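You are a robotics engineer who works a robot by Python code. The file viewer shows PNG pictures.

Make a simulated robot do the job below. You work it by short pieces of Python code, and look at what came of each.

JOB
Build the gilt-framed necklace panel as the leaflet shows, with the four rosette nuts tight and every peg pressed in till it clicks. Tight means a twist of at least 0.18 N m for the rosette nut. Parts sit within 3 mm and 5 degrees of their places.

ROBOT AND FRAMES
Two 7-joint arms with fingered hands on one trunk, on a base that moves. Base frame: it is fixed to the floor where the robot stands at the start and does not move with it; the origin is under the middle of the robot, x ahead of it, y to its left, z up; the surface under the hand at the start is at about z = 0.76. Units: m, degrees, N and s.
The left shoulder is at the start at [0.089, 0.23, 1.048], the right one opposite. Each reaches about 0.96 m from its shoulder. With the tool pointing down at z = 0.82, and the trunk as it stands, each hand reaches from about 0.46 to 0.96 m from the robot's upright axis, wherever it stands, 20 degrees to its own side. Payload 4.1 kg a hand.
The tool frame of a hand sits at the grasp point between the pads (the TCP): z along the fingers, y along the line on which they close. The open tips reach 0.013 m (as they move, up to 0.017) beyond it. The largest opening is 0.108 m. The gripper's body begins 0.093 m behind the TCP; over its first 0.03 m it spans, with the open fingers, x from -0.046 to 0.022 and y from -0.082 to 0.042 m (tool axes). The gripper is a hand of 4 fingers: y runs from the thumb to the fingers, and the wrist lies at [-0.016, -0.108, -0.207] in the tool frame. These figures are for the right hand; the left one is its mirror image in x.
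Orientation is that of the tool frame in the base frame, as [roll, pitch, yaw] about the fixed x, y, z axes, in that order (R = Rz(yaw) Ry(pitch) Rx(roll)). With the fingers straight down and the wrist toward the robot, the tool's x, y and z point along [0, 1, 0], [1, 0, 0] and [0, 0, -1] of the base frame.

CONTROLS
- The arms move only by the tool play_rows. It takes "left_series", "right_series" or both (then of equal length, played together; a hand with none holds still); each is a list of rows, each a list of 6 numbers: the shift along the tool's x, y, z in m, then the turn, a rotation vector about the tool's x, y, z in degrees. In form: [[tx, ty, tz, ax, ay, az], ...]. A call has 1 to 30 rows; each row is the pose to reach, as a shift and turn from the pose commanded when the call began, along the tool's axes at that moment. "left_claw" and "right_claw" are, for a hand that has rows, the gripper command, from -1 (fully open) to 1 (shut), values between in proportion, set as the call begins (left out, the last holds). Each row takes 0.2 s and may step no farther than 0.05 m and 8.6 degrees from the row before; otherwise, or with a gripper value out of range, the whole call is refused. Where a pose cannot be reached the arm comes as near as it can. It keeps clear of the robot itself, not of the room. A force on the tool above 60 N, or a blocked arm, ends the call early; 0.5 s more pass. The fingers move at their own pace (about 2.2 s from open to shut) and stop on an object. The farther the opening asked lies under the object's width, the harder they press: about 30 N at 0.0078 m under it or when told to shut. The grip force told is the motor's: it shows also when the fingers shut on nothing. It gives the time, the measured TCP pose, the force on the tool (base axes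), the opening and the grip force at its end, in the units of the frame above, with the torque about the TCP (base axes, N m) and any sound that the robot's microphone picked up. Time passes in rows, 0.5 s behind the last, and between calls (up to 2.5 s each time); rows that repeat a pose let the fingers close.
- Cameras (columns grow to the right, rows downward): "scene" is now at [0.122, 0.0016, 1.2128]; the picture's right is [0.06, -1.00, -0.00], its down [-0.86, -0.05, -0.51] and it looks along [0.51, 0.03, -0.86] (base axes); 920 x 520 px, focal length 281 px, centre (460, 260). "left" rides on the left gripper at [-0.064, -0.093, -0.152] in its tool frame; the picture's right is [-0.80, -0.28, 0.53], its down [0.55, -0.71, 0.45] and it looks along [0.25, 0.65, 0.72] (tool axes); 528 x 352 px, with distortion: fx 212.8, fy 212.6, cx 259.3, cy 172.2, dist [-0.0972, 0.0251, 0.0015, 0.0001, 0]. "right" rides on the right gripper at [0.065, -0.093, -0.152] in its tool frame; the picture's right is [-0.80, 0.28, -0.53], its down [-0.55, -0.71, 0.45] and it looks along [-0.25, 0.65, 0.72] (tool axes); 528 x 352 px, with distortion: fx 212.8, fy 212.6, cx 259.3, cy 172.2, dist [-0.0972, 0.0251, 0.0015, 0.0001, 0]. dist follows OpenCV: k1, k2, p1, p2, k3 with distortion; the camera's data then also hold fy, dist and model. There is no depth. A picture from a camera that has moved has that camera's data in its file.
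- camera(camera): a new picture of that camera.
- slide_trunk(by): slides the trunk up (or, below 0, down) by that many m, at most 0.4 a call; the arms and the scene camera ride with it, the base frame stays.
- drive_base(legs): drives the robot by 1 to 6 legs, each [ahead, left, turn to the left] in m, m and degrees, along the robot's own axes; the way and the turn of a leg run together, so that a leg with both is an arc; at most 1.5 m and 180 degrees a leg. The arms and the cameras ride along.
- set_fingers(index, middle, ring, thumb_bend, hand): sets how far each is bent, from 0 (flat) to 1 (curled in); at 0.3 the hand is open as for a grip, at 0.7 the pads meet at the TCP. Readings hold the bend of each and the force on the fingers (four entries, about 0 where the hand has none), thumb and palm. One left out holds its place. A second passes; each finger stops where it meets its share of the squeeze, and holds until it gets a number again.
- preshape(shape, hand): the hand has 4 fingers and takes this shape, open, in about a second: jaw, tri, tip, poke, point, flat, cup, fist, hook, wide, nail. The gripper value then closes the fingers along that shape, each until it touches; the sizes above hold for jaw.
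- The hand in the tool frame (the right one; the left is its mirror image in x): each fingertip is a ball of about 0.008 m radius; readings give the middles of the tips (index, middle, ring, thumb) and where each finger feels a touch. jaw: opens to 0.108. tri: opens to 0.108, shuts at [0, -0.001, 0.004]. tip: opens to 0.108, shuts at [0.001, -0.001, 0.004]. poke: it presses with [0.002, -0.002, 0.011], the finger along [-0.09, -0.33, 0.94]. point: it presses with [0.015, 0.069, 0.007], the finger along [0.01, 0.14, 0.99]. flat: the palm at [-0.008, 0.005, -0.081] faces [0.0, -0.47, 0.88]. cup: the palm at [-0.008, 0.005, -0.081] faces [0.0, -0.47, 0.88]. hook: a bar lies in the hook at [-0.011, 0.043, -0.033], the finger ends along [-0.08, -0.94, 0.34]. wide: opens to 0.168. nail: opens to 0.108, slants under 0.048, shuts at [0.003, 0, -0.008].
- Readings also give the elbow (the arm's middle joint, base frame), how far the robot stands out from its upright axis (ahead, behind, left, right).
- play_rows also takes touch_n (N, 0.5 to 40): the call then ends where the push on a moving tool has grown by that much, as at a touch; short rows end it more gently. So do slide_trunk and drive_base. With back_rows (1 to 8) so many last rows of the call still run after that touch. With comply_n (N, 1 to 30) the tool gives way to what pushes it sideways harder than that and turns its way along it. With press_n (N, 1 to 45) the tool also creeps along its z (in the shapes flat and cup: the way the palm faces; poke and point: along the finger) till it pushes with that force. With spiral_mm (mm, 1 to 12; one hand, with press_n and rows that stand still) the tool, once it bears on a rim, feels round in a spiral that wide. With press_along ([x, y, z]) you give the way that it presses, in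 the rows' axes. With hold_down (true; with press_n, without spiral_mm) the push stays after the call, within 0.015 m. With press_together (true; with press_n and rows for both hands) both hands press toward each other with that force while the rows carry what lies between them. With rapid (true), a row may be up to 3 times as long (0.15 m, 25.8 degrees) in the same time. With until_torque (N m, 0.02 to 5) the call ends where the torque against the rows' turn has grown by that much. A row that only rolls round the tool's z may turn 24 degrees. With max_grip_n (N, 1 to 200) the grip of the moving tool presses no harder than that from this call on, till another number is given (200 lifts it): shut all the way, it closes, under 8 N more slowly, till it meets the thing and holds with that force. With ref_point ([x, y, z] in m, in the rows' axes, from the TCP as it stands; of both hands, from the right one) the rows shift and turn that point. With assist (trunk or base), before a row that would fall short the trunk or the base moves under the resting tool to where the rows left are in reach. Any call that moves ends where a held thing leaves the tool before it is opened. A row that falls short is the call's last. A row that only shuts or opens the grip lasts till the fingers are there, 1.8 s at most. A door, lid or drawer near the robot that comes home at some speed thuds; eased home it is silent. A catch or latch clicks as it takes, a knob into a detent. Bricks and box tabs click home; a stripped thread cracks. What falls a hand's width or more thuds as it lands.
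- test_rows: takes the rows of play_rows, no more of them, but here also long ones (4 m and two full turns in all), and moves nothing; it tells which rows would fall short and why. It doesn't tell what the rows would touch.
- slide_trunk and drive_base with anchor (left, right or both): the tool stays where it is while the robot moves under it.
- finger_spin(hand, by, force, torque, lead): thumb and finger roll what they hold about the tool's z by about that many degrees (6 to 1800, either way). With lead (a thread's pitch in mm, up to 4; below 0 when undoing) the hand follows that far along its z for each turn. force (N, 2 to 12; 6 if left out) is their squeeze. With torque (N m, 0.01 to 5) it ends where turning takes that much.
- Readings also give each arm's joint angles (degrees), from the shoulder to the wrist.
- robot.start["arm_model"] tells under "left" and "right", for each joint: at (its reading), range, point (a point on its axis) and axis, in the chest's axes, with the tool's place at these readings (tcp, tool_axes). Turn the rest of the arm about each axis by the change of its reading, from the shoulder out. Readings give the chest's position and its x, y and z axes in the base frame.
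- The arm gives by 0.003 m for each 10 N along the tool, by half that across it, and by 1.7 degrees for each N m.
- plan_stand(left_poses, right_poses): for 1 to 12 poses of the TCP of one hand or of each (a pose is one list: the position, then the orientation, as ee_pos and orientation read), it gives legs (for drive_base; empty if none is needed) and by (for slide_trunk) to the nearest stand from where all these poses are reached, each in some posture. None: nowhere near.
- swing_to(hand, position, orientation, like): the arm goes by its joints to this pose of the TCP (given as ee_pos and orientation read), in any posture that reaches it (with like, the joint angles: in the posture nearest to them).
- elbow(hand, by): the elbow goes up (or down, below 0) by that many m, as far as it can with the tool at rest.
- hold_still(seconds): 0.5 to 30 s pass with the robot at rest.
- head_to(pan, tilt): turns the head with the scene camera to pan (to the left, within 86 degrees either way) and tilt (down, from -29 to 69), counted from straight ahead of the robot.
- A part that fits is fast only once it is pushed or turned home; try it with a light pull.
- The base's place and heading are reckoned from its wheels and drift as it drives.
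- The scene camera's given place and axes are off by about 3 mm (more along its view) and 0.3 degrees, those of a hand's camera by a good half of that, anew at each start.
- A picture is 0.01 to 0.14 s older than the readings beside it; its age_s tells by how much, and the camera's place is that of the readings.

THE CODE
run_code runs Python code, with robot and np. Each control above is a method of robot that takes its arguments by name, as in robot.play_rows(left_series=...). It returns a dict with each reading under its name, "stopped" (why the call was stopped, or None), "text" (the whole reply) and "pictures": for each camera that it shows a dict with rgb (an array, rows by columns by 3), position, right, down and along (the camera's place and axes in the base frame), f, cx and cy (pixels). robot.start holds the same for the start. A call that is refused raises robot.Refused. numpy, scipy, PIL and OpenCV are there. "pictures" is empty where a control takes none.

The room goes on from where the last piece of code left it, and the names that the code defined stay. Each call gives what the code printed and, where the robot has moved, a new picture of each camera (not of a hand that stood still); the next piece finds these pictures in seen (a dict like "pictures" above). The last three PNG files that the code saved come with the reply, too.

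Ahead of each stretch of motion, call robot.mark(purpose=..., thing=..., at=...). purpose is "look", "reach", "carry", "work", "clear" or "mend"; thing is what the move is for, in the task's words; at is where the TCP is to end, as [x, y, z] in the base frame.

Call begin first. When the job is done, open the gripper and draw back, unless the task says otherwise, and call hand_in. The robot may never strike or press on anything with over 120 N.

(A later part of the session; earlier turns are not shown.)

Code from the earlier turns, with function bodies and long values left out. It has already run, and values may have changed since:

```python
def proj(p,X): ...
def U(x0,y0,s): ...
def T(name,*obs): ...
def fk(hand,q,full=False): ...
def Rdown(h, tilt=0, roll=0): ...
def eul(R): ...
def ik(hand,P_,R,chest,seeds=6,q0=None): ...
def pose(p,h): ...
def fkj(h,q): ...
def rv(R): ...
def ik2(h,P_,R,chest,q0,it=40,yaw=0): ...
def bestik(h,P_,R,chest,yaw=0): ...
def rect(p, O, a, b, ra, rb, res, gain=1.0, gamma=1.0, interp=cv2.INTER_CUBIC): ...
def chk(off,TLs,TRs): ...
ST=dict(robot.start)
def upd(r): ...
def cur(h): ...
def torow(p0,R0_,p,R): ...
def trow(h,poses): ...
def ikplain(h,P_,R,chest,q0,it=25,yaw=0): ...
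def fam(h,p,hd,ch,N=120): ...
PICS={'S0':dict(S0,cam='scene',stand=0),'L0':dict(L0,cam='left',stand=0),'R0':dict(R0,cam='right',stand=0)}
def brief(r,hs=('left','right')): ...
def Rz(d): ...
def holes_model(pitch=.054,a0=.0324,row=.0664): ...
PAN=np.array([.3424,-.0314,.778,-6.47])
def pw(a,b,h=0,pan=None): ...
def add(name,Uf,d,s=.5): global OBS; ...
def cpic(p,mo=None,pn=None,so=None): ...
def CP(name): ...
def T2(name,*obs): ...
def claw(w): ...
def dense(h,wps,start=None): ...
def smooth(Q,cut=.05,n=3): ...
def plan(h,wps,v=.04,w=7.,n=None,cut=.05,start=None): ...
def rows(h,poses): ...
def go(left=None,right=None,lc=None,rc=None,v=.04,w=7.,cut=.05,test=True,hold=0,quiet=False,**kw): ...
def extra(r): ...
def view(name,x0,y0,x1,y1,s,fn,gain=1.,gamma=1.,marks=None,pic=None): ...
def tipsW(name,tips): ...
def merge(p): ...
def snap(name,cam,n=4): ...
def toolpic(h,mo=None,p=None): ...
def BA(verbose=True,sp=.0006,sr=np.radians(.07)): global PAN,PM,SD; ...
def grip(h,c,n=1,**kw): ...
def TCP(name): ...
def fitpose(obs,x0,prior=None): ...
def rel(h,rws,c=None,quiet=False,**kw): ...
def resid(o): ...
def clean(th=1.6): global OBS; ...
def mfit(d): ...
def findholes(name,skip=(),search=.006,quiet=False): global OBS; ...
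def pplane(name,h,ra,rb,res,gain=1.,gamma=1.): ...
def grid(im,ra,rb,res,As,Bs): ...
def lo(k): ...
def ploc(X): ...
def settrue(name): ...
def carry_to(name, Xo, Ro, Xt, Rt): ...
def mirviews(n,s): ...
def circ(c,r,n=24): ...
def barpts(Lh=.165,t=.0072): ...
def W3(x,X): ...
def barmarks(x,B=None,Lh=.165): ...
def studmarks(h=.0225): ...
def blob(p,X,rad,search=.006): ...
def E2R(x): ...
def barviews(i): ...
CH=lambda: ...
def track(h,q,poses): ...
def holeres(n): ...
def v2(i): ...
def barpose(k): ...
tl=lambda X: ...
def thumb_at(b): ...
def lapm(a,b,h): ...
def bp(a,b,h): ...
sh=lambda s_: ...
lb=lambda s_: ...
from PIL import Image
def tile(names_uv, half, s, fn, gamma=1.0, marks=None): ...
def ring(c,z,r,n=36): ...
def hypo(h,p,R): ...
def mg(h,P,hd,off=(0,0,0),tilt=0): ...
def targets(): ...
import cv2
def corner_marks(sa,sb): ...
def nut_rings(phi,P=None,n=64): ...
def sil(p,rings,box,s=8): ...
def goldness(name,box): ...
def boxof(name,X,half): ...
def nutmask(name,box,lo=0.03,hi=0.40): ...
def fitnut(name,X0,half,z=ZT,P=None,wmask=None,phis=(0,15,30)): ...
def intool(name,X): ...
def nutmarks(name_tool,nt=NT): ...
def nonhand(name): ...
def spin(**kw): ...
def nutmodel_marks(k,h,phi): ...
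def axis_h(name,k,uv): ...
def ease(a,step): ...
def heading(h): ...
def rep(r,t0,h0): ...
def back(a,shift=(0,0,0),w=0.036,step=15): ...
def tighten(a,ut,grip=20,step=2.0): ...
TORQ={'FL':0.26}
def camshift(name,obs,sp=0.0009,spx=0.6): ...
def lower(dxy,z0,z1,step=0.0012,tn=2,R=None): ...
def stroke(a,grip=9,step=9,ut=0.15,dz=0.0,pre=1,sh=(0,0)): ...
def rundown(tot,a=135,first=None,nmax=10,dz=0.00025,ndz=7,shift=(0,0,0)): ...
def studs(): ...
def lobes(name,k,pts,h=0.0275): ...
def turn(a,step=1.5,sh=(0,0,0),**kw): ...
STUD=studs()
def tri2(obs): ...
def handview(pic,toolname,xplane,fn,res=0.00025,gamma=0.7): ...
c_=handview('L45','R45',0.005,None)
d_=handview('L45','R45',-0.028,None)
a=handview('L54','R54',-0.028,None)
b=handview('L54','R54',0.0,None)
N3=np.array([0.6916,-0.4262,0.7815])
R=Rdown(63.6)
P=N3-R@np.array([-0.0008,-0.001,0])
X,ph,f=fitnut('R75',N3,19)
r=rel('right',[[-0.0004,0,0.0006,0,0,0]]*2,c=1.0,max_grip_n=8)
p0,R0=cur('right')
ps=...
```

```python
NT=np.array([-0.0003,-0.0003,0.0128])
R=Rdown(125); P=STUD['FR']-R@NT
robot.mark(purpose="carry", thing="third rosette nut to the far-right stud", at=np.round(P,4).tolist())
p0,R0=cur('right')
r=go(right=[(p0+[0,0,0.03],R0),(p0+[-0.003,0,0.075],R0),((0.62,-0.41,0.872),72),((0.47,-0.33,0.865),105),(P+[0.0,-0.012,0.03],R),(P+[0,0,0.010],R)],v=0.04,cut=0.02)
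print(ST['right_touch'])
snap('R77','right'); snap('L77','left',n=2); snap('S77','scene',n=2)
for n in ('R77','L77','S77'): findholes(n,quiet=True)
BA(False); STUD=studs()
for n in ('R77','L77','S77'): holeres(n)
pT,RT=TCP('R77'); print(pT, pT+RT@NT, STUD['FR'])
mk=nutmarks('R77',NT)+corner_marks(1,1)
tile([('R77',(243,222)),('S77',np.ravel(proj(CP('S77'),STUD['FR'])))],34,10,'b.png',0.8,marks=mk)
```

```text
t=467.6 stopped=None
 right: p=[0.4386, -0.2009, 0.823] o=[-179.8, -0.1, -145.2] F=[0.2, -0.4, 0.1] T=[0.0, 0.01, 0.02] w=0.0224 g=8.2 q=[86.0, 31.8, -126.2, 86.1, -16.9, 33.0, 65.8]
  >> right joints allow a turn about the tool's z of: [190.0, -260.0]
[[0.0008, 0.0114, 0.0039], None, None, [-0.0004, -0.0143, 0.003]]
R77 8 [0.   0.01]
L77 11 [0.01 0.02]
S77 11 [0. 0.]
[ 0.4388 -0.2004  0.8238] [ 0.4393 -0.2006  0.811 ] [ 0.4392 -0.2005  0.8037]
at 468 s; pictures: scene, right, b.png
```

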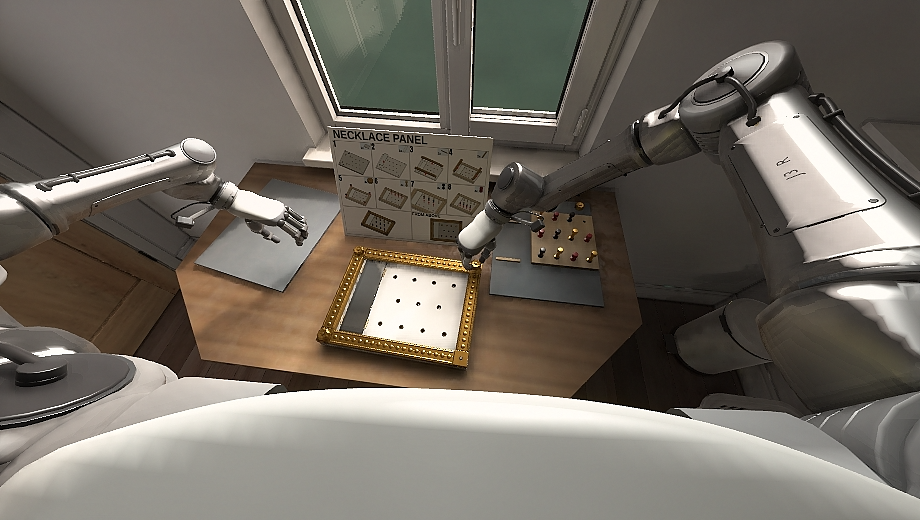

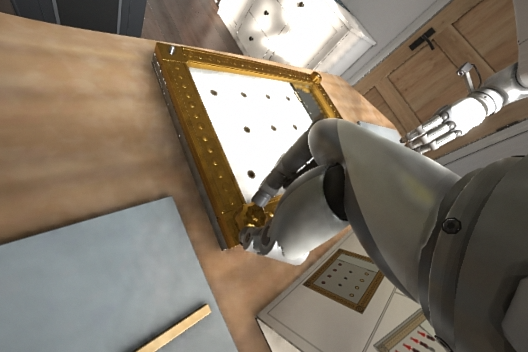

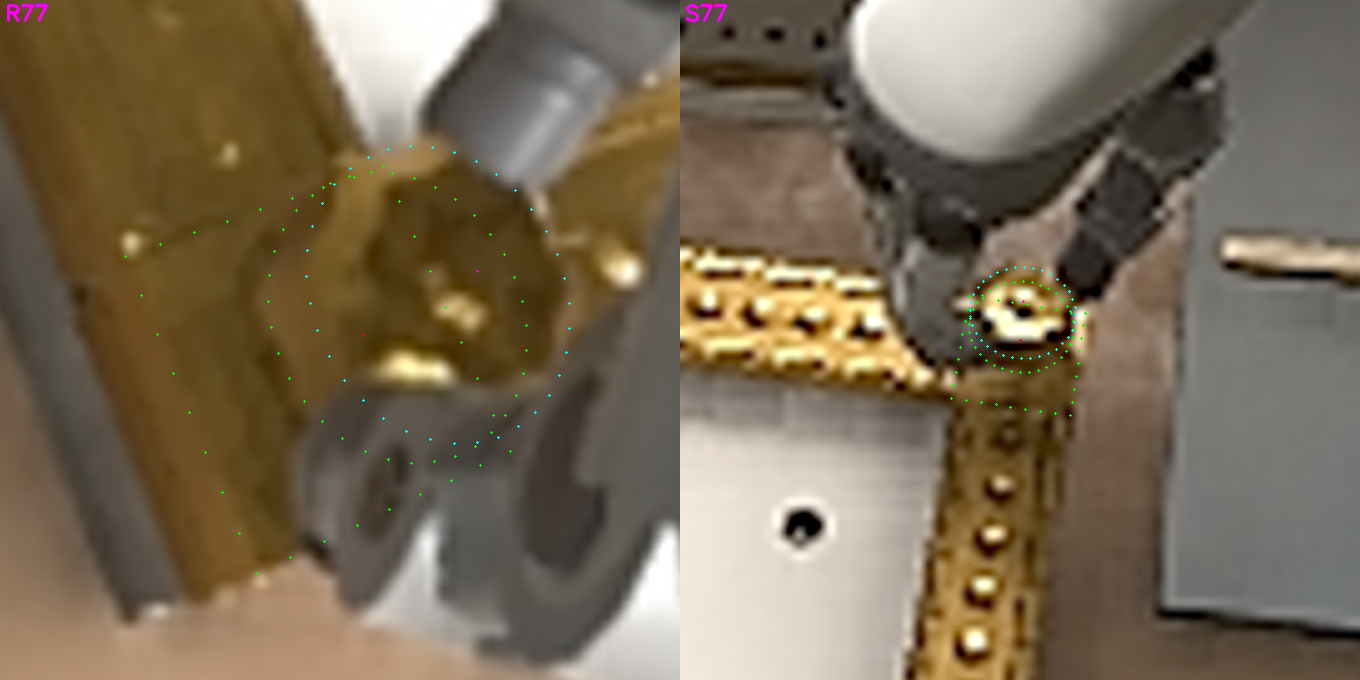

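```python
r=lower((0.0004,0.0008),0.004,0.0135)
snap('R78','right',n=2); findholes('R78',quiet=True); BA(False); print(TCP('R78')[0],intool('R78',STUD['FR']))
tile([('R77',(250,218)),('R78',(250,218))],26,12,'a.png',0.7)
```

```text
dt 0.0 hd 124.8->124.8 p [0.4391, -0.1993, 0.8127] o [-179.8, -0.1] F [0.3, -0.4, -1.3] T [0.0, 0.0, 0.01] w 0.0226 [7.0, 0.1, 0.0, 0.0, 6.2, 0.0] q [85.0, 31.0, -126.0, 85.0, -17.0, 33.0, 65.0]
   touch [[0.001, 0.0121, 0.0039], None, None, [-0.001, -0.0142, 0.0035]] | stopped in row 9 (right hand): the force on the tool changed by as much as was asked; the commanded pose now lies on the row's line, as far along as the tool got []
   sank 0.0103
[ 0.439  -0.1995  0.8131] [ 0.0004 -0.001   0.0094]
at 470 s; pictures: scene, right, a.png
```

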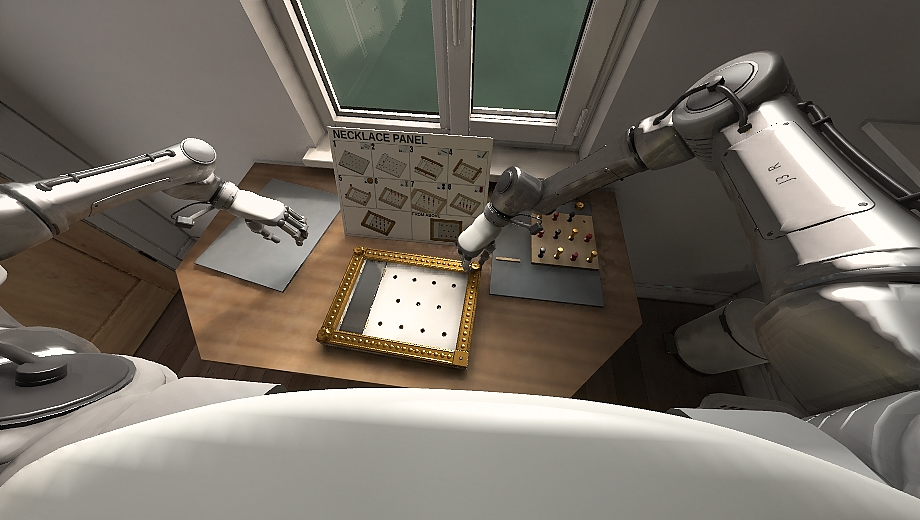

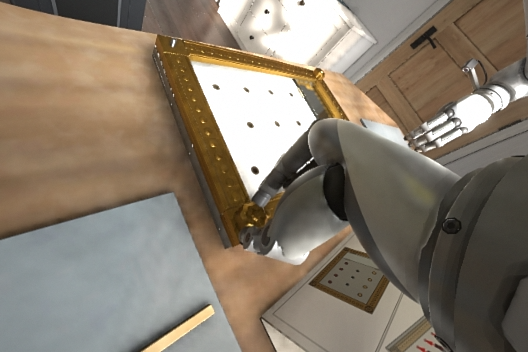

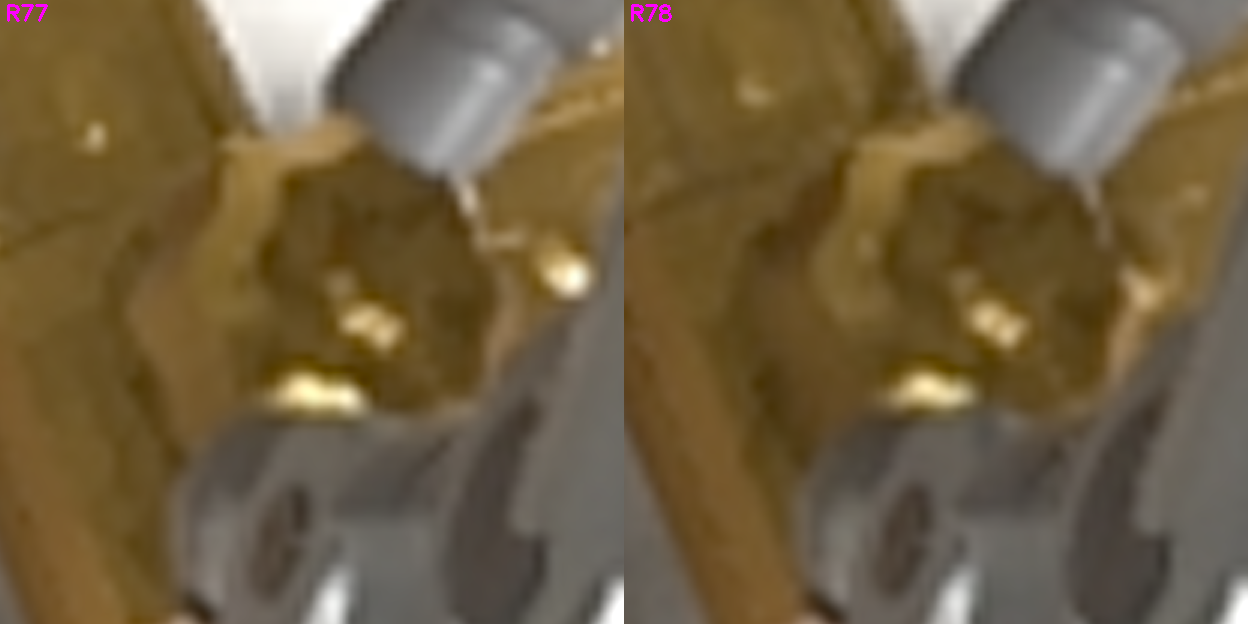

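```python
robot.mark(purpose="work", thing="screw the third rosette nut tight", at=[0.4392,-0.2005,0.8098])
r=stroke(135,dz=0.0008,pre=0,sh=(0.0002,-0.0006)); tot=135
if not r['stopped'] and np.linalg.norm(r['right_contact_force'])<6:
    tot,r=rundown(tot,nmax=8,dz=0.00028,ndz=8)
snap('R79','right',n=2); findholes('R79',quiet=True); BA(False); holeres('R79'); print(TCP('R79')[0],intool('R79',STUD['FR']))
tile([('R78',(250,218)),('R79',(250,218))],26,12,'a.png',0.7,marks=nutmodel_marks('FR',0.016,0)[3:]+corner_marks(1,1))
```

```text
dt 3.5 hd 124.8->-9.7 p [0.4395, -0.1996, 0.8135] o [179.8, -0.3] F [-0.3, -1.8, -0.1] T [-0.01, 0.02, 0.02] w 0.022 [7.4, 0.0, 0.0, 0.0, 7.4, 0.0] q [70.0, 28.0, -111.0, 118.0, 24.0, -88.0, 134.0]
   touch [[-0.0003, 0.0117, 0.0043], None, None, [0.0001, -0.015, 0.0032]] | None []
dt 3.7 hd -9.7->125.2 p [0.44, -0.2003, 0.8119] o [-180.0, 0.1] F [-1.5, -0.2, -0.1] T [0.0, -0.02, -0.04] w 0.0354 [0.0, 0.0, 0.1, 0.1, 0.0, 0.0] q [84.0, 31.0, -125.0, 84.0, -18.0, 34.0, 65.0]
   touch None | None []
dt 4.9 hd 125.2->-9.9 p [0.4389, -0.2009, 0.8126] o [180.0, 0.3] F [2.3, -2.6, -0.1] T [0.03, -0.03, -0.01] w 0.0189 [9.6, 0.0, 0.0, 0.0, 8.2, 0.1] q [71.0, 27.0, -111.0, 118.0, 25.0, -88.0, 134.0]
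   touch [[0.0, 0.0121, 0.0053], None, None, [-0.0001, -0.0138, 0.0026]] | None []
dt 3.6 hd -9.9->125.2 p [0.4396, -0.2009, 0.8118] o [179.7, 0.1] F [-0.7, 0.0, 0.7] T [0.03, 0.0, -0.01] w 0.0342 [0.1, 0.0, 0.0, 0.0, 0.1, 0.0] q [84.0, 32.0, -125.0, 84.0, -18.0, 34.0, 65.0]
   touch None | None []
dt 4.6 hd 125.2->-10.1 p [0.4401, -0.2012, 0.8117] o [179.9, 0.2] F [-0.7, -1.7, 0.6] T [-0.02, -0.02, 0.02] w 0.0213 [8.0, 0.0, 0.1, 0.1, 8.3, 0.1] q [71.0, 27.0, -111.0, 118.0, 24.0, -88.0, 135.0]
   touch [[0.0001, 0.0127, 0.0044], None, None, [0.0002, -0.0141, 0.0032]] | None []
dt 3.9 hd -10.1->124.9 p [0.4398, -0.2012, 0.8119] o [-179.7, 0.1] F [0.6, 0.5, 0.1] T [0.02, 0.03, 0.02] w 0.0347 [0.0, 0.1, 0.0, 0.1, 0.1, 0.0] q [84.0, 31.0, -125.0, 85.0, -18.0, 33.0, 66.0]
   touch None | None []
dt 4.5 hd 124.9->-10.1 p [0.4393, -0.201, 0.8115] o [-179.9, -0.1] F [-1.4, -0.1, -0.2] T [0.01, -0.01, 0.03] w 0.0214 [7.9, 0.0, 0.0, 0.0, 8.2, 0.1] q [71.0, 27.0, -112.0, 118.0, 25.0, -88.0, 136.0]
   touch [[-0.0011, 0.0124, 0.0042], None, None, [-0.0001, -0.0132, 0.0033]] | None []
dt 3.6 hd -10.1->125.3 p [0.4398, -0.2008, 0.81] o [-179.8, 0.0] F [0.7, 0.7, 0.0] T [-0.01, 0.05, -0.02] w 0.0352 [0.0, 0.1, 0.1, 0.0, 0.0, 0.1] q [84.0, 32.0, -125.0, 84.0, -19.0, 34.0, 66.0]
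   touch None | None []
dt 4.7 hd 125.3->-10.0 p [0.4399, -0.201, 0.8098] o [179.9, -0.3] F [0.1, -0.9, 0.0] T [0.0, -0.04, -0.01] w 0.0208 [8.0, 0.0, 0.0, 0.1, 8.5, 0.1] q [71.0, 27.0, -112.0, 118.0, 24.0, -88.0, 136.0]
   touch [[-0.0001, 0.0122, 0.0049], None, None, [0.0001, -0.014, 0.0031]] | None []
dt 3.5 hd -10.0->124.9 p [0.4407, -0.2002, 0.8118] o [179.8, 0.0] F [-0.3, 0.2, -0.7] T [0.01, 0.02, 0.0] w 0.0355 [0.0, 0.0, 0.0, 0.0, 0.0, 0.0] q [84.0, 32.0, -125.0, 84.0, -19.0, 34.0, 66.0]
   touch None | None []
dt 4.9 hd 124.9->-10.1 p [0.44, -0.2, 0.8105] o [-180.0, 0.3] F [-0.4, -1.1, -0.5] T [0.02, 0.0, 0.01] w 0.0225 [8.4, 0.1, 0.0, 0.1, 8.5, 0.0] q [72.0, 27.0, -112.0, 118.0, 25.0, -88.0, 136.0]
   touch [[0.0004, 0.0124, 0.0041], None, None, [-0.0007, -0.0139, 0.0031]] | None []
dt 3.6 hd -10.1->125.0 p [0.4401, -0.1994, 0.8106] o [-179.8, 0.4] F [0.1, -0.2, -0.1] T [-0.03, 0.01, 0.0] w 0.0358 [0.1, 0.0, 0.1, 0.0, 0.0, 0.1] q [83.0, 32.0, -124.0, 84.0, -20.0, 34.0, 67.0]
   touch None | None []
dt 4.9 hd 125.0->-10.2 p [0.44, -0.201, 0.8099] o [-179.9, 0.0] F [-0.1, -1.9, -0.9] T [0.01, -0.03, 0.01] w 0.0204 [8.7, 0.0, 0.0, 0.0, 8.3, 0.0] q [72.0, 27.0, -113.0, 118.0, 25.0, -87.0, 136.0]
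   touch [[-0.001, 0.0117, 0.0047], None, None, [0.0, -0.0142, 0.0035]] | None []
dt 3.7 hd -10.2->124.9 p [0.4404, -0.2, 0.8089] o [-180.0, 0.2] F [0.1, -0.8, 0.9] T [0.02, 0.0, 0.0] w 0.0377 [0.0, 0.0, 0.1, 0.2, 0.0, 0.0] q [83.0, 32.0, -124.0, 84.0, -21.0, 34.0, 67.0]
   touch None | None []
dt 4.7 hd 124.9->-10.2 p [0.4396, -0.2021, 0.81] o [-179.9, -0.1] F [-1.4, -0.6, 0.0] T [-0.05, 0.01, 0.04] w 0.0243 [6.0, 0.0, 0.1, 0.1, 7.9, 0.1] q [72.0, 27.0, -113.0, 118.0, 25.0, -87.0, 137.0]
   touch [[-0.001, 0.0128, 0.0042], None, None, [0.0003, -0.014, 0.0034]] | None []
dt 3.9 hd -10.2->125.1 p [0.4405, -0.1996, 0.8101] o [-179.7, 0.1] F [1.2, 0.6, 0.0] T [0.0, -0.01, -0.01] w 0.0365 [0.0, 0.1, 0.0, 0.0, 0.0, 0.1] q [83.0, 32.0, -123.0, 83.0, -22.0, 34.0, 68.0]
   touch None | None []
dt 4.9 hd 125.1->-10.2 p [0.4399, -0.2012, 0.8109] o [-179.8, -0.1] F [-2.6, -0.8, 0.4] T [-0.01, -0.03, 0.0] w 0.0216 [6.9, 0.0, 0.1, 0.0, 9.0, 0.0] q [73.0, 27.0, -114.0, 118.0, 26.0, -86.0, 138.0]
   touch [[-0.0006, 0.0125, 0.0037], None, None, [0.0002, -0.0126, 0.0028]] | None []
total 1216.2975565372753
R79 3 [-0.02  0.01]
[ 0.4387 -0.2009  0.8108] [0.0004 0.0005 0.0072]
at 541 s; pictures: scene, right, a.png
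```

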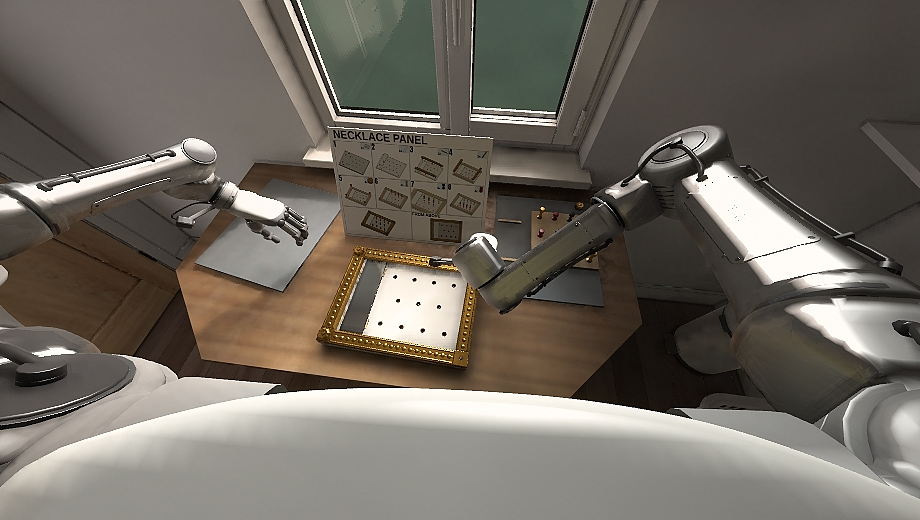

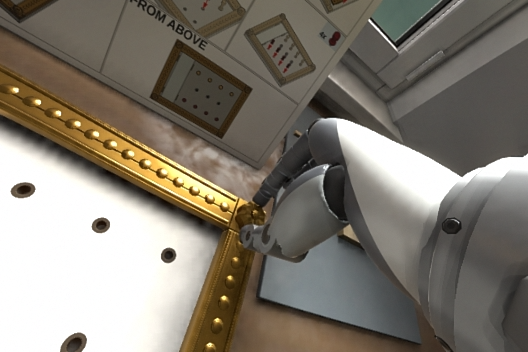

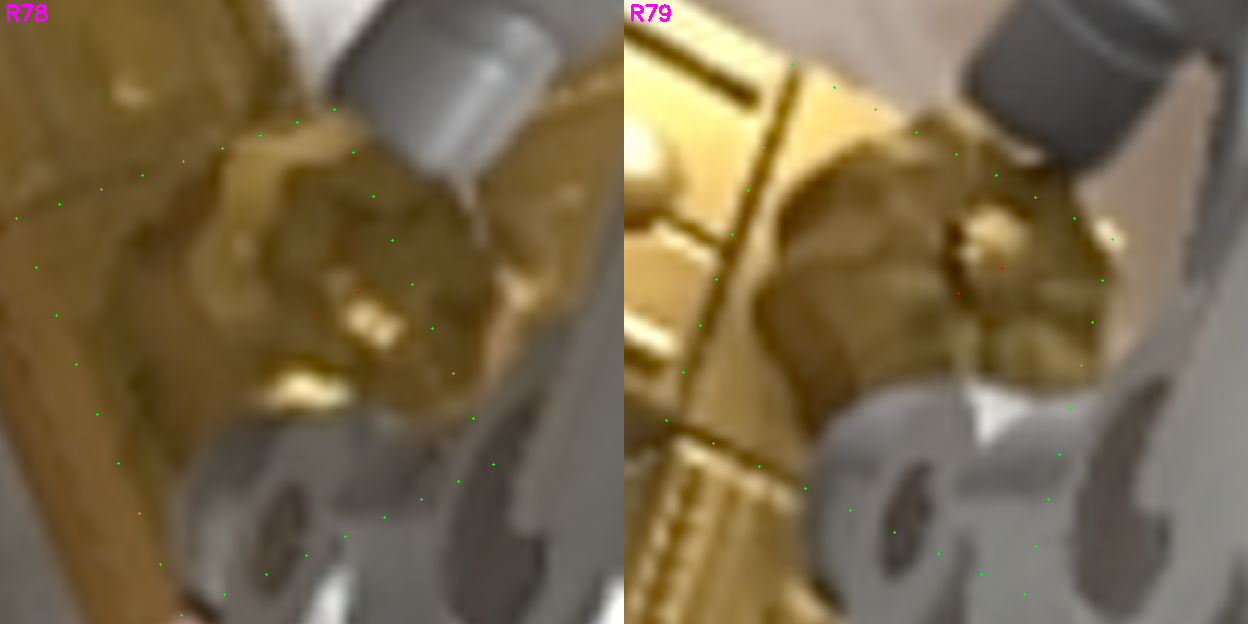

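```python
r=back(135,shift=(0.0002,0,0.0003))
h0=heading('right'); r=stroke(135,grip=19,step=5.2,ut=0.2,pre=2); tot+=h0-heading('right'); print(tot,r['right_fingertips'][0])
snap('R80','right',n=2)
tile([('R79',(250,218)),('R80',(250,218))],26,12,'a.png',0.7)
```

```text
dt 3.5 hd -10.2->125.3 p [0.4402, -0.1999, 0.8091] o [-180.0, 0.2] F [0.0, 0.3, -0.2] T [0.0, -0.02, 0.0] w 0.0374 [0.0, 0.1, 0.0, 0.0, 0.0, 0.0] q [82.0, 32.0, -123.0, 83.0, -22.0, 35.0, 68.0]
   touch None | None []
dt 8.2 hd 125.3->0.1 p [0.4409, -0.2017, 0.8098] o [180.0, 0.2] F [-0.4, -0.6, -0.2] T [0.01, 0.04, 0.16] w 0.022 [16.9, 0.1, 0.0, 0.0, 16.9, 0.1] q [75.0, 29.0, -117.0, 119.0, 20.0, -80.0, 132.0]
   touch [[-0.0003, 0.0128, 0.0038], None, None, [0.0, -0.0132, 0.0039]] | stopped in row 28 (right hand): the torque grew by the amount asked; the commanded pose is now the measured one []
1341.4975565372754 [0.0003, 0.0171, 0.004]
at 553 s; pictures: scene, right, a.png
```

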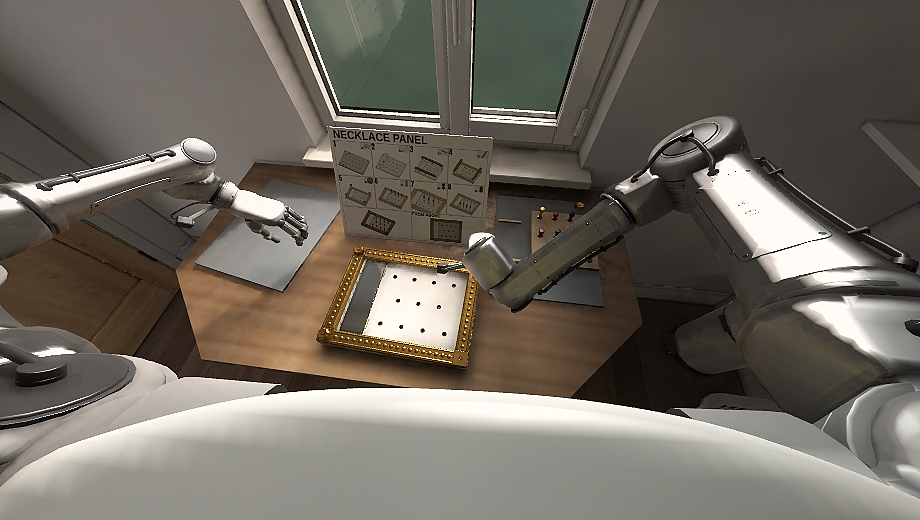

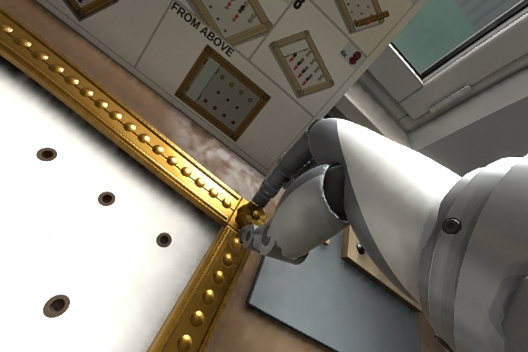

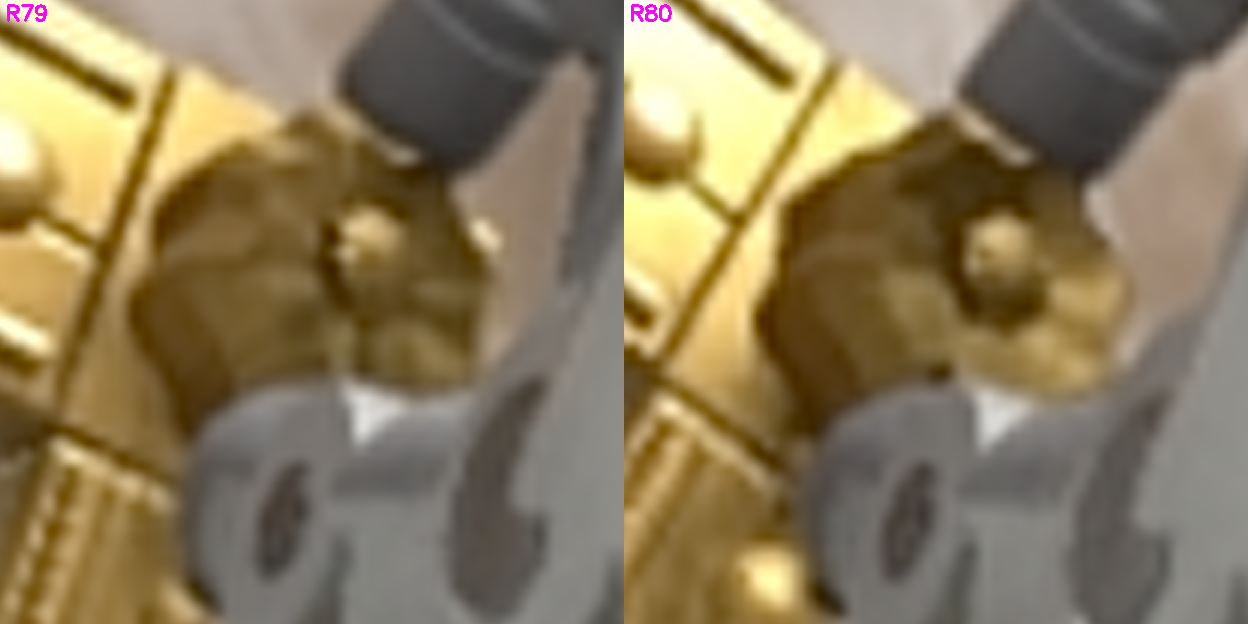

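```python
r=turn(10,step=2)
```

```text
dt 1.5 hd 0.1->-9.8 p [0.4409, -0.2018, 0.8097] o [-179.9, 0.2] F [0.8, -0.5, -0.9] T [-0.01, 0.02, 0.26] w 0.022 [18.8, 0.1, 0.1, 0.1, 18.4, 0.1] q [73.0, 26.0, -114.0, 118.0, 26.0, -86.0, 138.0]
   touch [[-0.0012, 0.0127, 0.0041], None, None, [0.0001, -0.0131, 0.0027]] | None []
   tips [0.0003, 0.0171, 0.004] [-0.009, -0.004, -0.0635] [-0.0003, -0.0184, 0.0031] F_tool [-0.4  0.9  0.9]
at 554 s; pictures: scene, right
```

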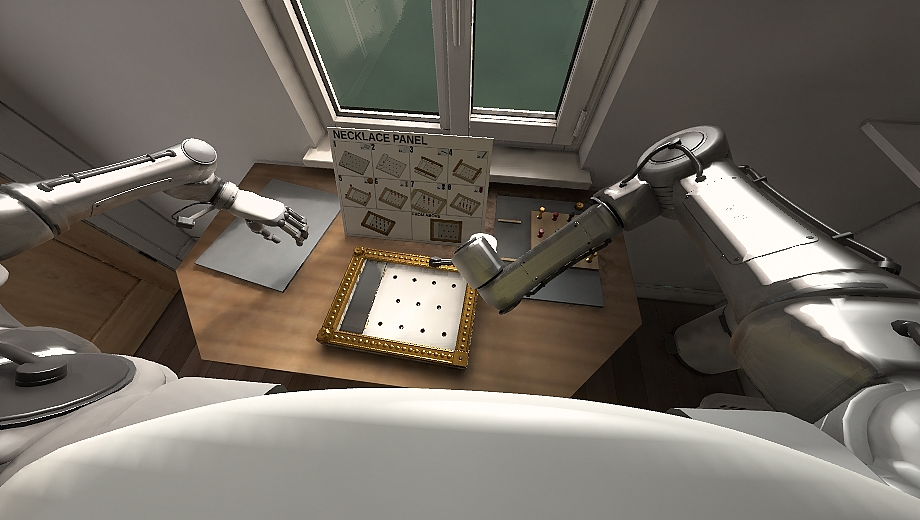

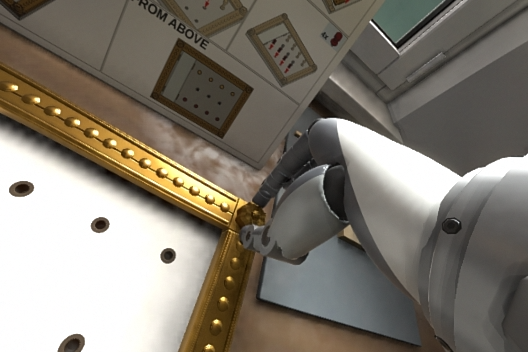

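```python
TORQ['FR']=0.26
N4=np.array([0.6970,-0.5252,0.7818])
p0,R0=cur('right')
def tst(ps):
    t=robot.test_rows(right_series=rows('right',ps)); return t['text'].split('right fingertips')[0]
for hd in (-68.5,66.5):
    ps=[(p0+[0,0,0.03],R0),(np.array([0.46,-0.3,0.87]),Rdown(-10+(hd+10)*0.3)),(np.array([0.60,-0.47,0.87]),Rdown(-10+(hd+10)*0.75)),(N4+[0,0,0.06],Rdown(hd)),(N4,Rdown(hd)),(N4+[0,0,0.08],Rdown(hd))]
    print(hd,tst(ps))
    ps+=[(np.array([0.45,-0.38,0.87]),Rdown((hd+45)/2)),(STUD['NR']+[0,0,0.04],Rdown(45)),(STUD['NR']+[0,0,0.008],Rdown(45))]
    for hs,he in ((90,-45),(110,-25)):
        print('  ',hs,he,tst(ps+[(STUD['NR']+[0,0,0.007],Rdown(h)) for h in list(np.linspace(45,he,4))[1:]+list(np.linspace(he,hs,8))[1:]+list(np.linspace(hs,he,8))[1:]]))
```

```text
-68.5 every row is in reach

   90 -45 every row is in reach

   110 -25 every row is in reach

66.5 every row is in reach

   90 -45 every row is in reach

   110 -25 every row is in reach
at 554 s; pictures: scene
```

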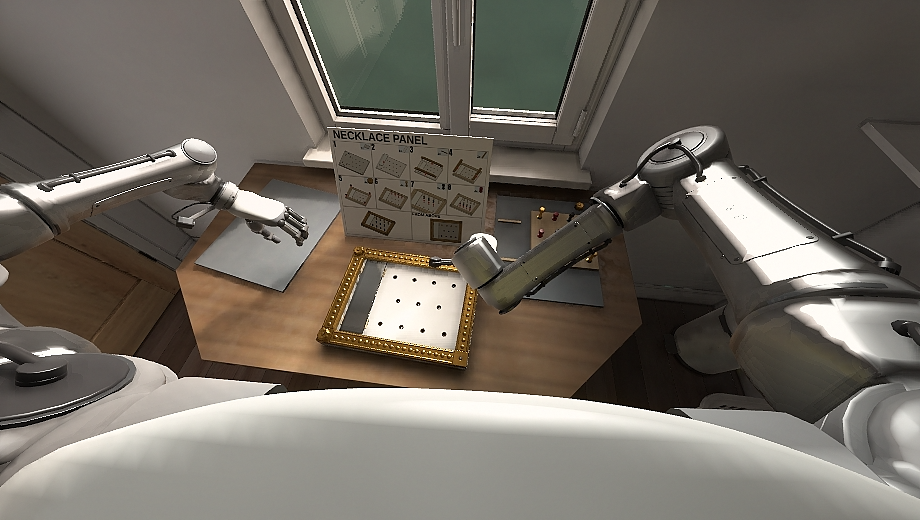

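```python
robot.mark(purpose="clear", thing="third rosette nut", at=np.round(p0+[0,0,0.03],4).tolist())
r=rel('right',[[0]*6,[0,0,-0.012,0,0,0],[0,0,-0.03,0,0,0]],c=claw(0.042),quiet=True)
robot.mark(purpose="reach", thing="fourth rosette nut", at=np.round(N4,4).tolist())
R=Rdown(-68.5); P=N4-R@np.array([-0.0008,-0.001,0])
r=go(right=[((0.45,-0.30,0.875),-22),((0.62,-0.49,0.875),-56),(P+[0,0,0.07],R),(P+[0,0,0.04],R)],v=0.04,cut=0.03)
snap('R81','right')
X,ph,f=fitnut('R81',N4,17); print(X,ph,f,intool('R81',X)); print(ST['right_elbow'])
tile([('R81',np.ravel(proj(CP('R81'),X)))],30,10,'a.png',0.7,marks=[(ring(X,0.7755,0.0146),(0,255,0))])
```

```text
t=559.8 stopped=None
 right: p=[0.6988, -0.5279, 0.8222] o=[-179.9, 0.0, 21.6] F=[-0.1, 0.3, 0.2] T=[0.05, 0.01, 0.04] w=0.044 g=0.0 q=[71.6, 40.6, -102.7, 71.5, 57.3, -73.4, 130.7]
  >> right joints allow a turn about the tool's z of: [40.0, -140.0]
[ 0.6971 -0.5279  0.768 ] 43.82018700085369 6.060986518859863 [-0.0008 -0.0001  0.0544]
[0.3791, -0.5822, 1.1994]
at 560 s; pictures: scene, right, a.png
```

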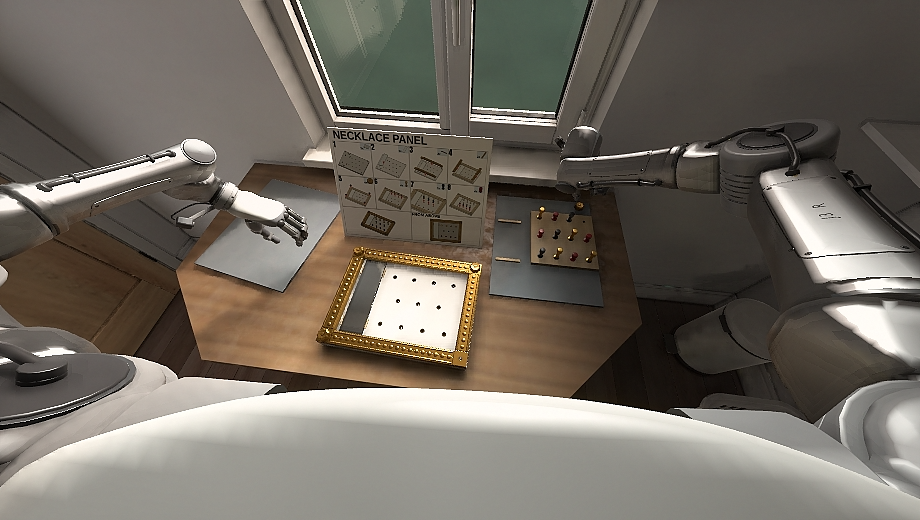

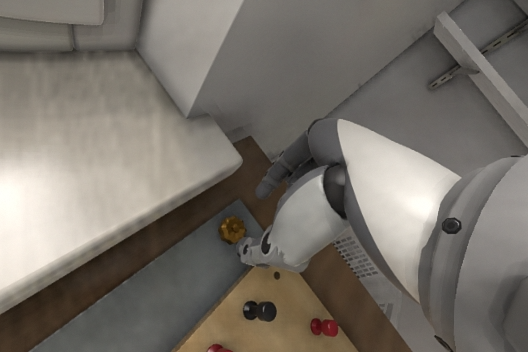

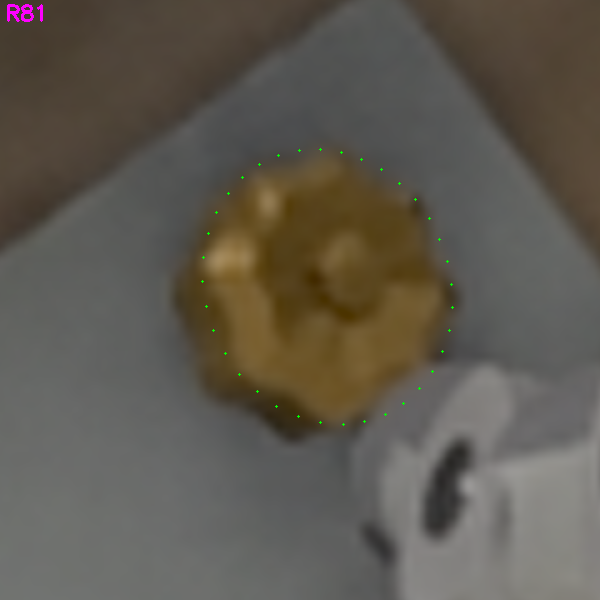

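```python
r=rel('right',[[-0.0002,0.0003,z,0,0,0] for z in (0.014,0.028,0.036,0.0402)],touch_n=4)
snap('R82','right',n=2)
X,ph,f=fitnut('R82',N4,17); d=intool('R82',X); print(X,ph,f,d)
if not r['stopped'] and abs(d[0]+0.0008)<0.0015 and abs(d[1]+0.001)<0.002:
    r=rel('right',[[0]*6]*2,c=1.0,max_grip_n=8); print(r['right_touch'])
    snap('R83','right',n=2)
    tile([('R82',(250,218)),('R83',(250,218))],26,12,'a.png',0.7)
```

```text
t=561.9 stopped=None
 right: p=[0.6991, -0.5274, 0.7828] o=[180.0, -0.1, 21.6] F=[0.5, 0.4, -0.4] T=[0.0, 0.01, -0.02] w=0.044 g=0.1 q=[68.9, 36.7, -104.2, 65.1, 56.7, -69.8, 130.6]
  >> right joints allow a turn about the tool's z of: [30.0, -130.0]
  tips [[0.0002, 0.0289, 0.0039], [-0.0092, -0.0044, -0.0506], [-0.0265, -0.0077, -0.0604], [-0.0022, -0.0297, 0.0023]] [0.1, 0.0, 0.0, 0.0, 0.1, 0.0]
[ 0.6961 -0.5287  0.768 ] 42.74852775545591 5.317066192626953 [-0.0025  0.0002  0.0146]
at 562 s; pictures: scene, right
```

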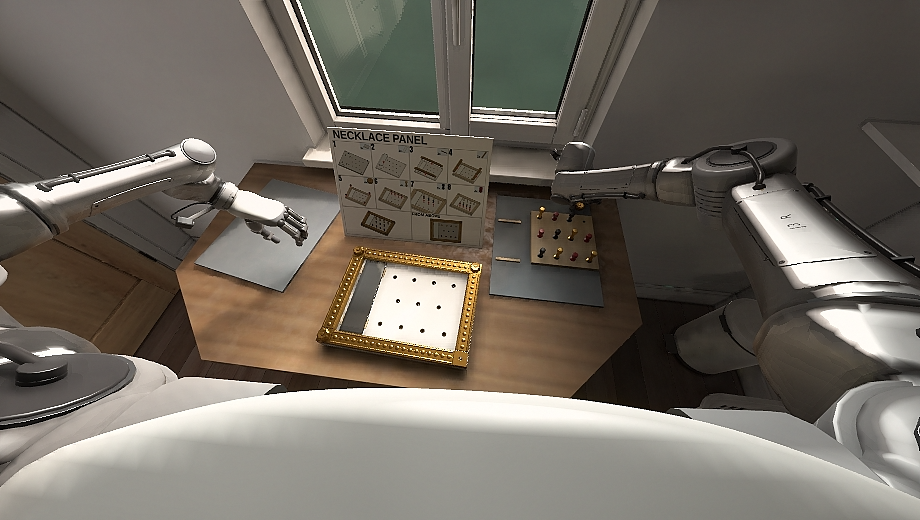

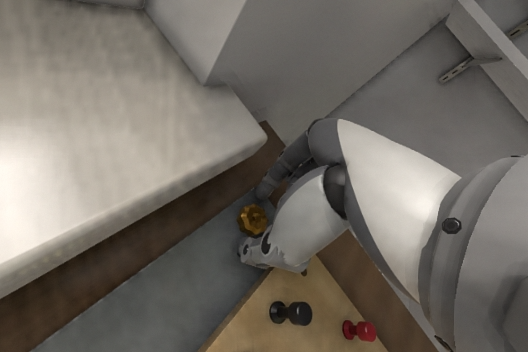

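```python
r=rel('right',[[-0.0012,0.0003,0.0001,0,0,0]]*3,c=1.0,max_grip_n=8); print(r['right_touch'])
snap('R83','right',n=2)
tile([('R53',(250,218)),('R83',(250,218))],26,12,'a.png',0.7)
```

```text
t=563.0 stopped=None
 right: p=[0.6986, -0.5281, 0.782] o=[180.0, -0.1, 21.6] F=[0.0, 0.7, -0.4] T=[-0.03, 0.02, 0.03] w=0.026 g=0.0 q=[68.8, 36.9, -104.2, 65.3, 56.6, -69.8, 130.7]
  >> right joints allow a turn about the tool's z of: [30.0, -130.0]
  tips [[-0.0009, 0.019, 0.0035], [-0.0092, -0.0044, -0.0506], [-0.0265, -0.0077, -0.0604], [-0.0004, -0.0219, 0.0028]] [0.5, 0.1, 0.0, 0.0, 0.4, 0.0]
[[-0.0002, 0.0125, 0.0042], None, None, [-0.0015, -0.0142, 0.0024]]
at 563 s; pictures: scene, right, a.png
```

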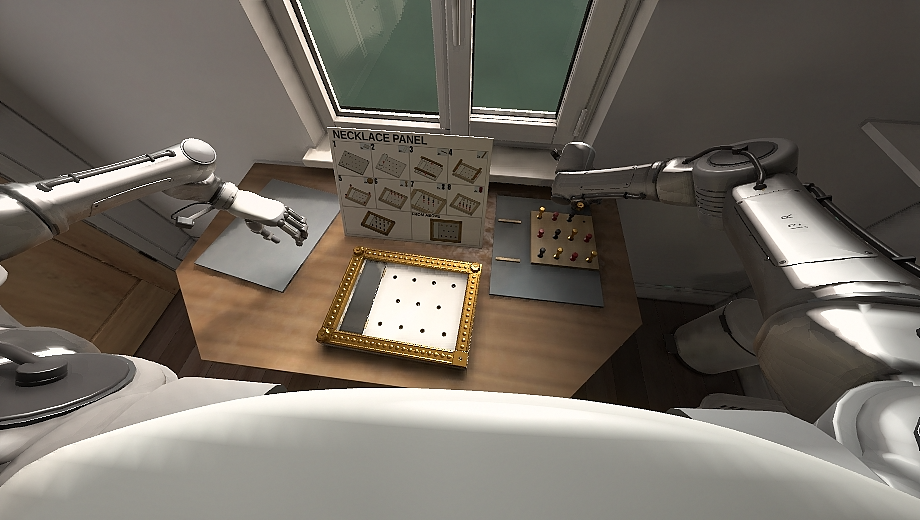

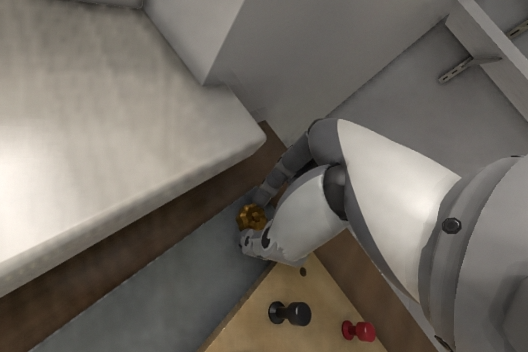

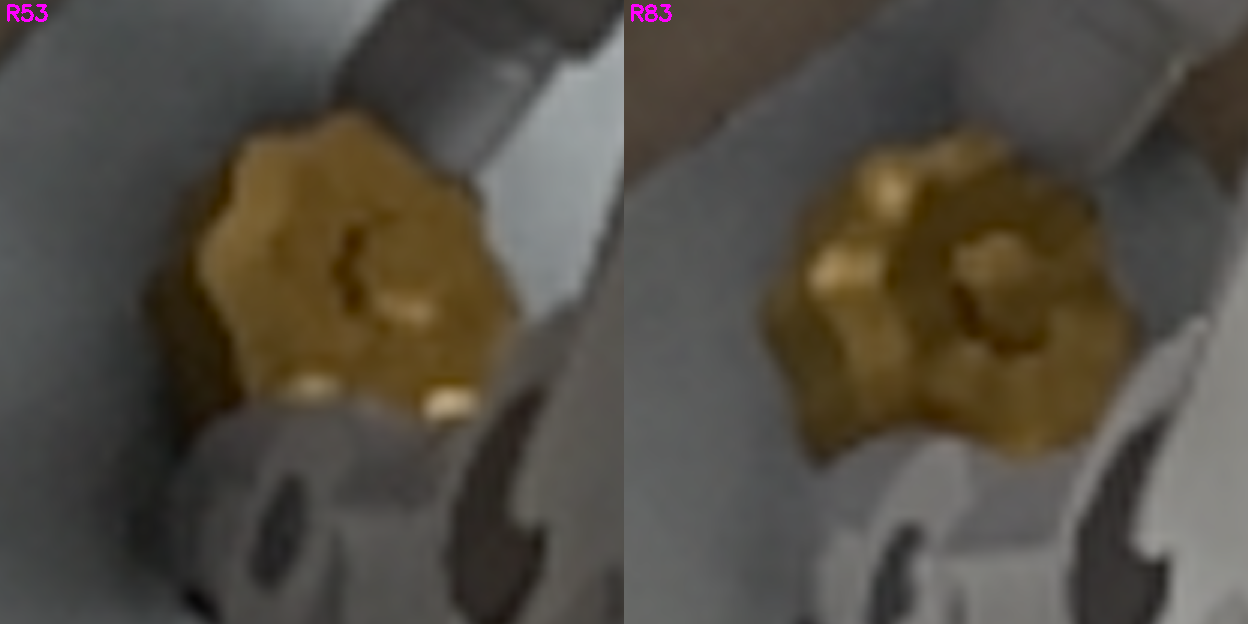

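```python
r=rel('right',[[0]*6],c=1.0,max_grip_n=8,quiet=True); print(r['right_finger forces'],r['right_touch'],r['right_contact_force'])
if min(r['right_finger forces'][0],r['right_finger forces'][4])>5:
    NT=np.array([-0.0002,-0.0008,0.0137])
    R=Rdown(20); P=STUD['NR']-R@NT
    robot.mark(purpose="carry", thing="fourth rosette nut to the near-right stud", at=np.round(P,4).tolist())
    p0,R0=cur('right')
    r=go(right=[(p0+[0,0,0.03],R0),(p0+[-0.003,0,0.078],R0),((0.62,-0.50,0.875),-58),((0.36,-0.31,0.868),-5),(P+[0.008,-0.008,0.032],R),(P+[0,0,0.010],R)],v=0.042,cut=0.02)
    print(ST['right_touch'])
    snap('R84','right'); snap('L84','left',n=2); snap('S84','scene',n=2)
    for n in ('R84','L84','S84'): findholes(n,quiet=True)
    BA(False); STUD=studs(); print(PAN)
    for n in ('R84','L84','S84'): holeres(n)
    pT,RT=TCP('R84'); print(pT, pT+RT@NT, STUD['NR'])
    mk=nutmarks('R84',NT)+corner_marks(1,-1)
    tile([('R84',(243,222)),('S84',np.ravel(proj(CP('S84'),STUD['NR'])))],34,10,'b.png',0.8,marks=mk)
```

```text
[6.9, 0.0, 0.0, 0.0, 6.9, 0.1] [[0.001, 0.0112, 0.0039], None, None, [-0.0009, -0.0149, 0.0033]] [0.3, -0.6, -0.3]
NOT MOVED: right hand would fall short: row 18 (row 18: the arm would meet the robot's body; short by 0.025 m and 2.0 degrees; another posture of the arm reaches the last pose; with assist the robot looks for a place from which the rows are in reach)
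right fingertips at the last pose, as now bent (base frame): [[0.218, -0.166, 0.823], [0.202, -0.182, 0.882], [0.204, -0.2, 0.89], [0.183, -0.18, 0.824]]
[[0.001, 0.0112, 0.0039], None, None, [-0.0009, -0.0149, 0.0033]]
[ 0.339  -0.0244  0.7807 -6.3229]
R84 0 
L84 11 [0.   0.01]
S84 11 [0. 0.]
[ 0.6984 -0.5278  0.7825] [ 0.6979 -0.5271  0.7688] [ 0.2027 -0.1743  0.8037]
at 564 s; pictures: scene, b.png
```

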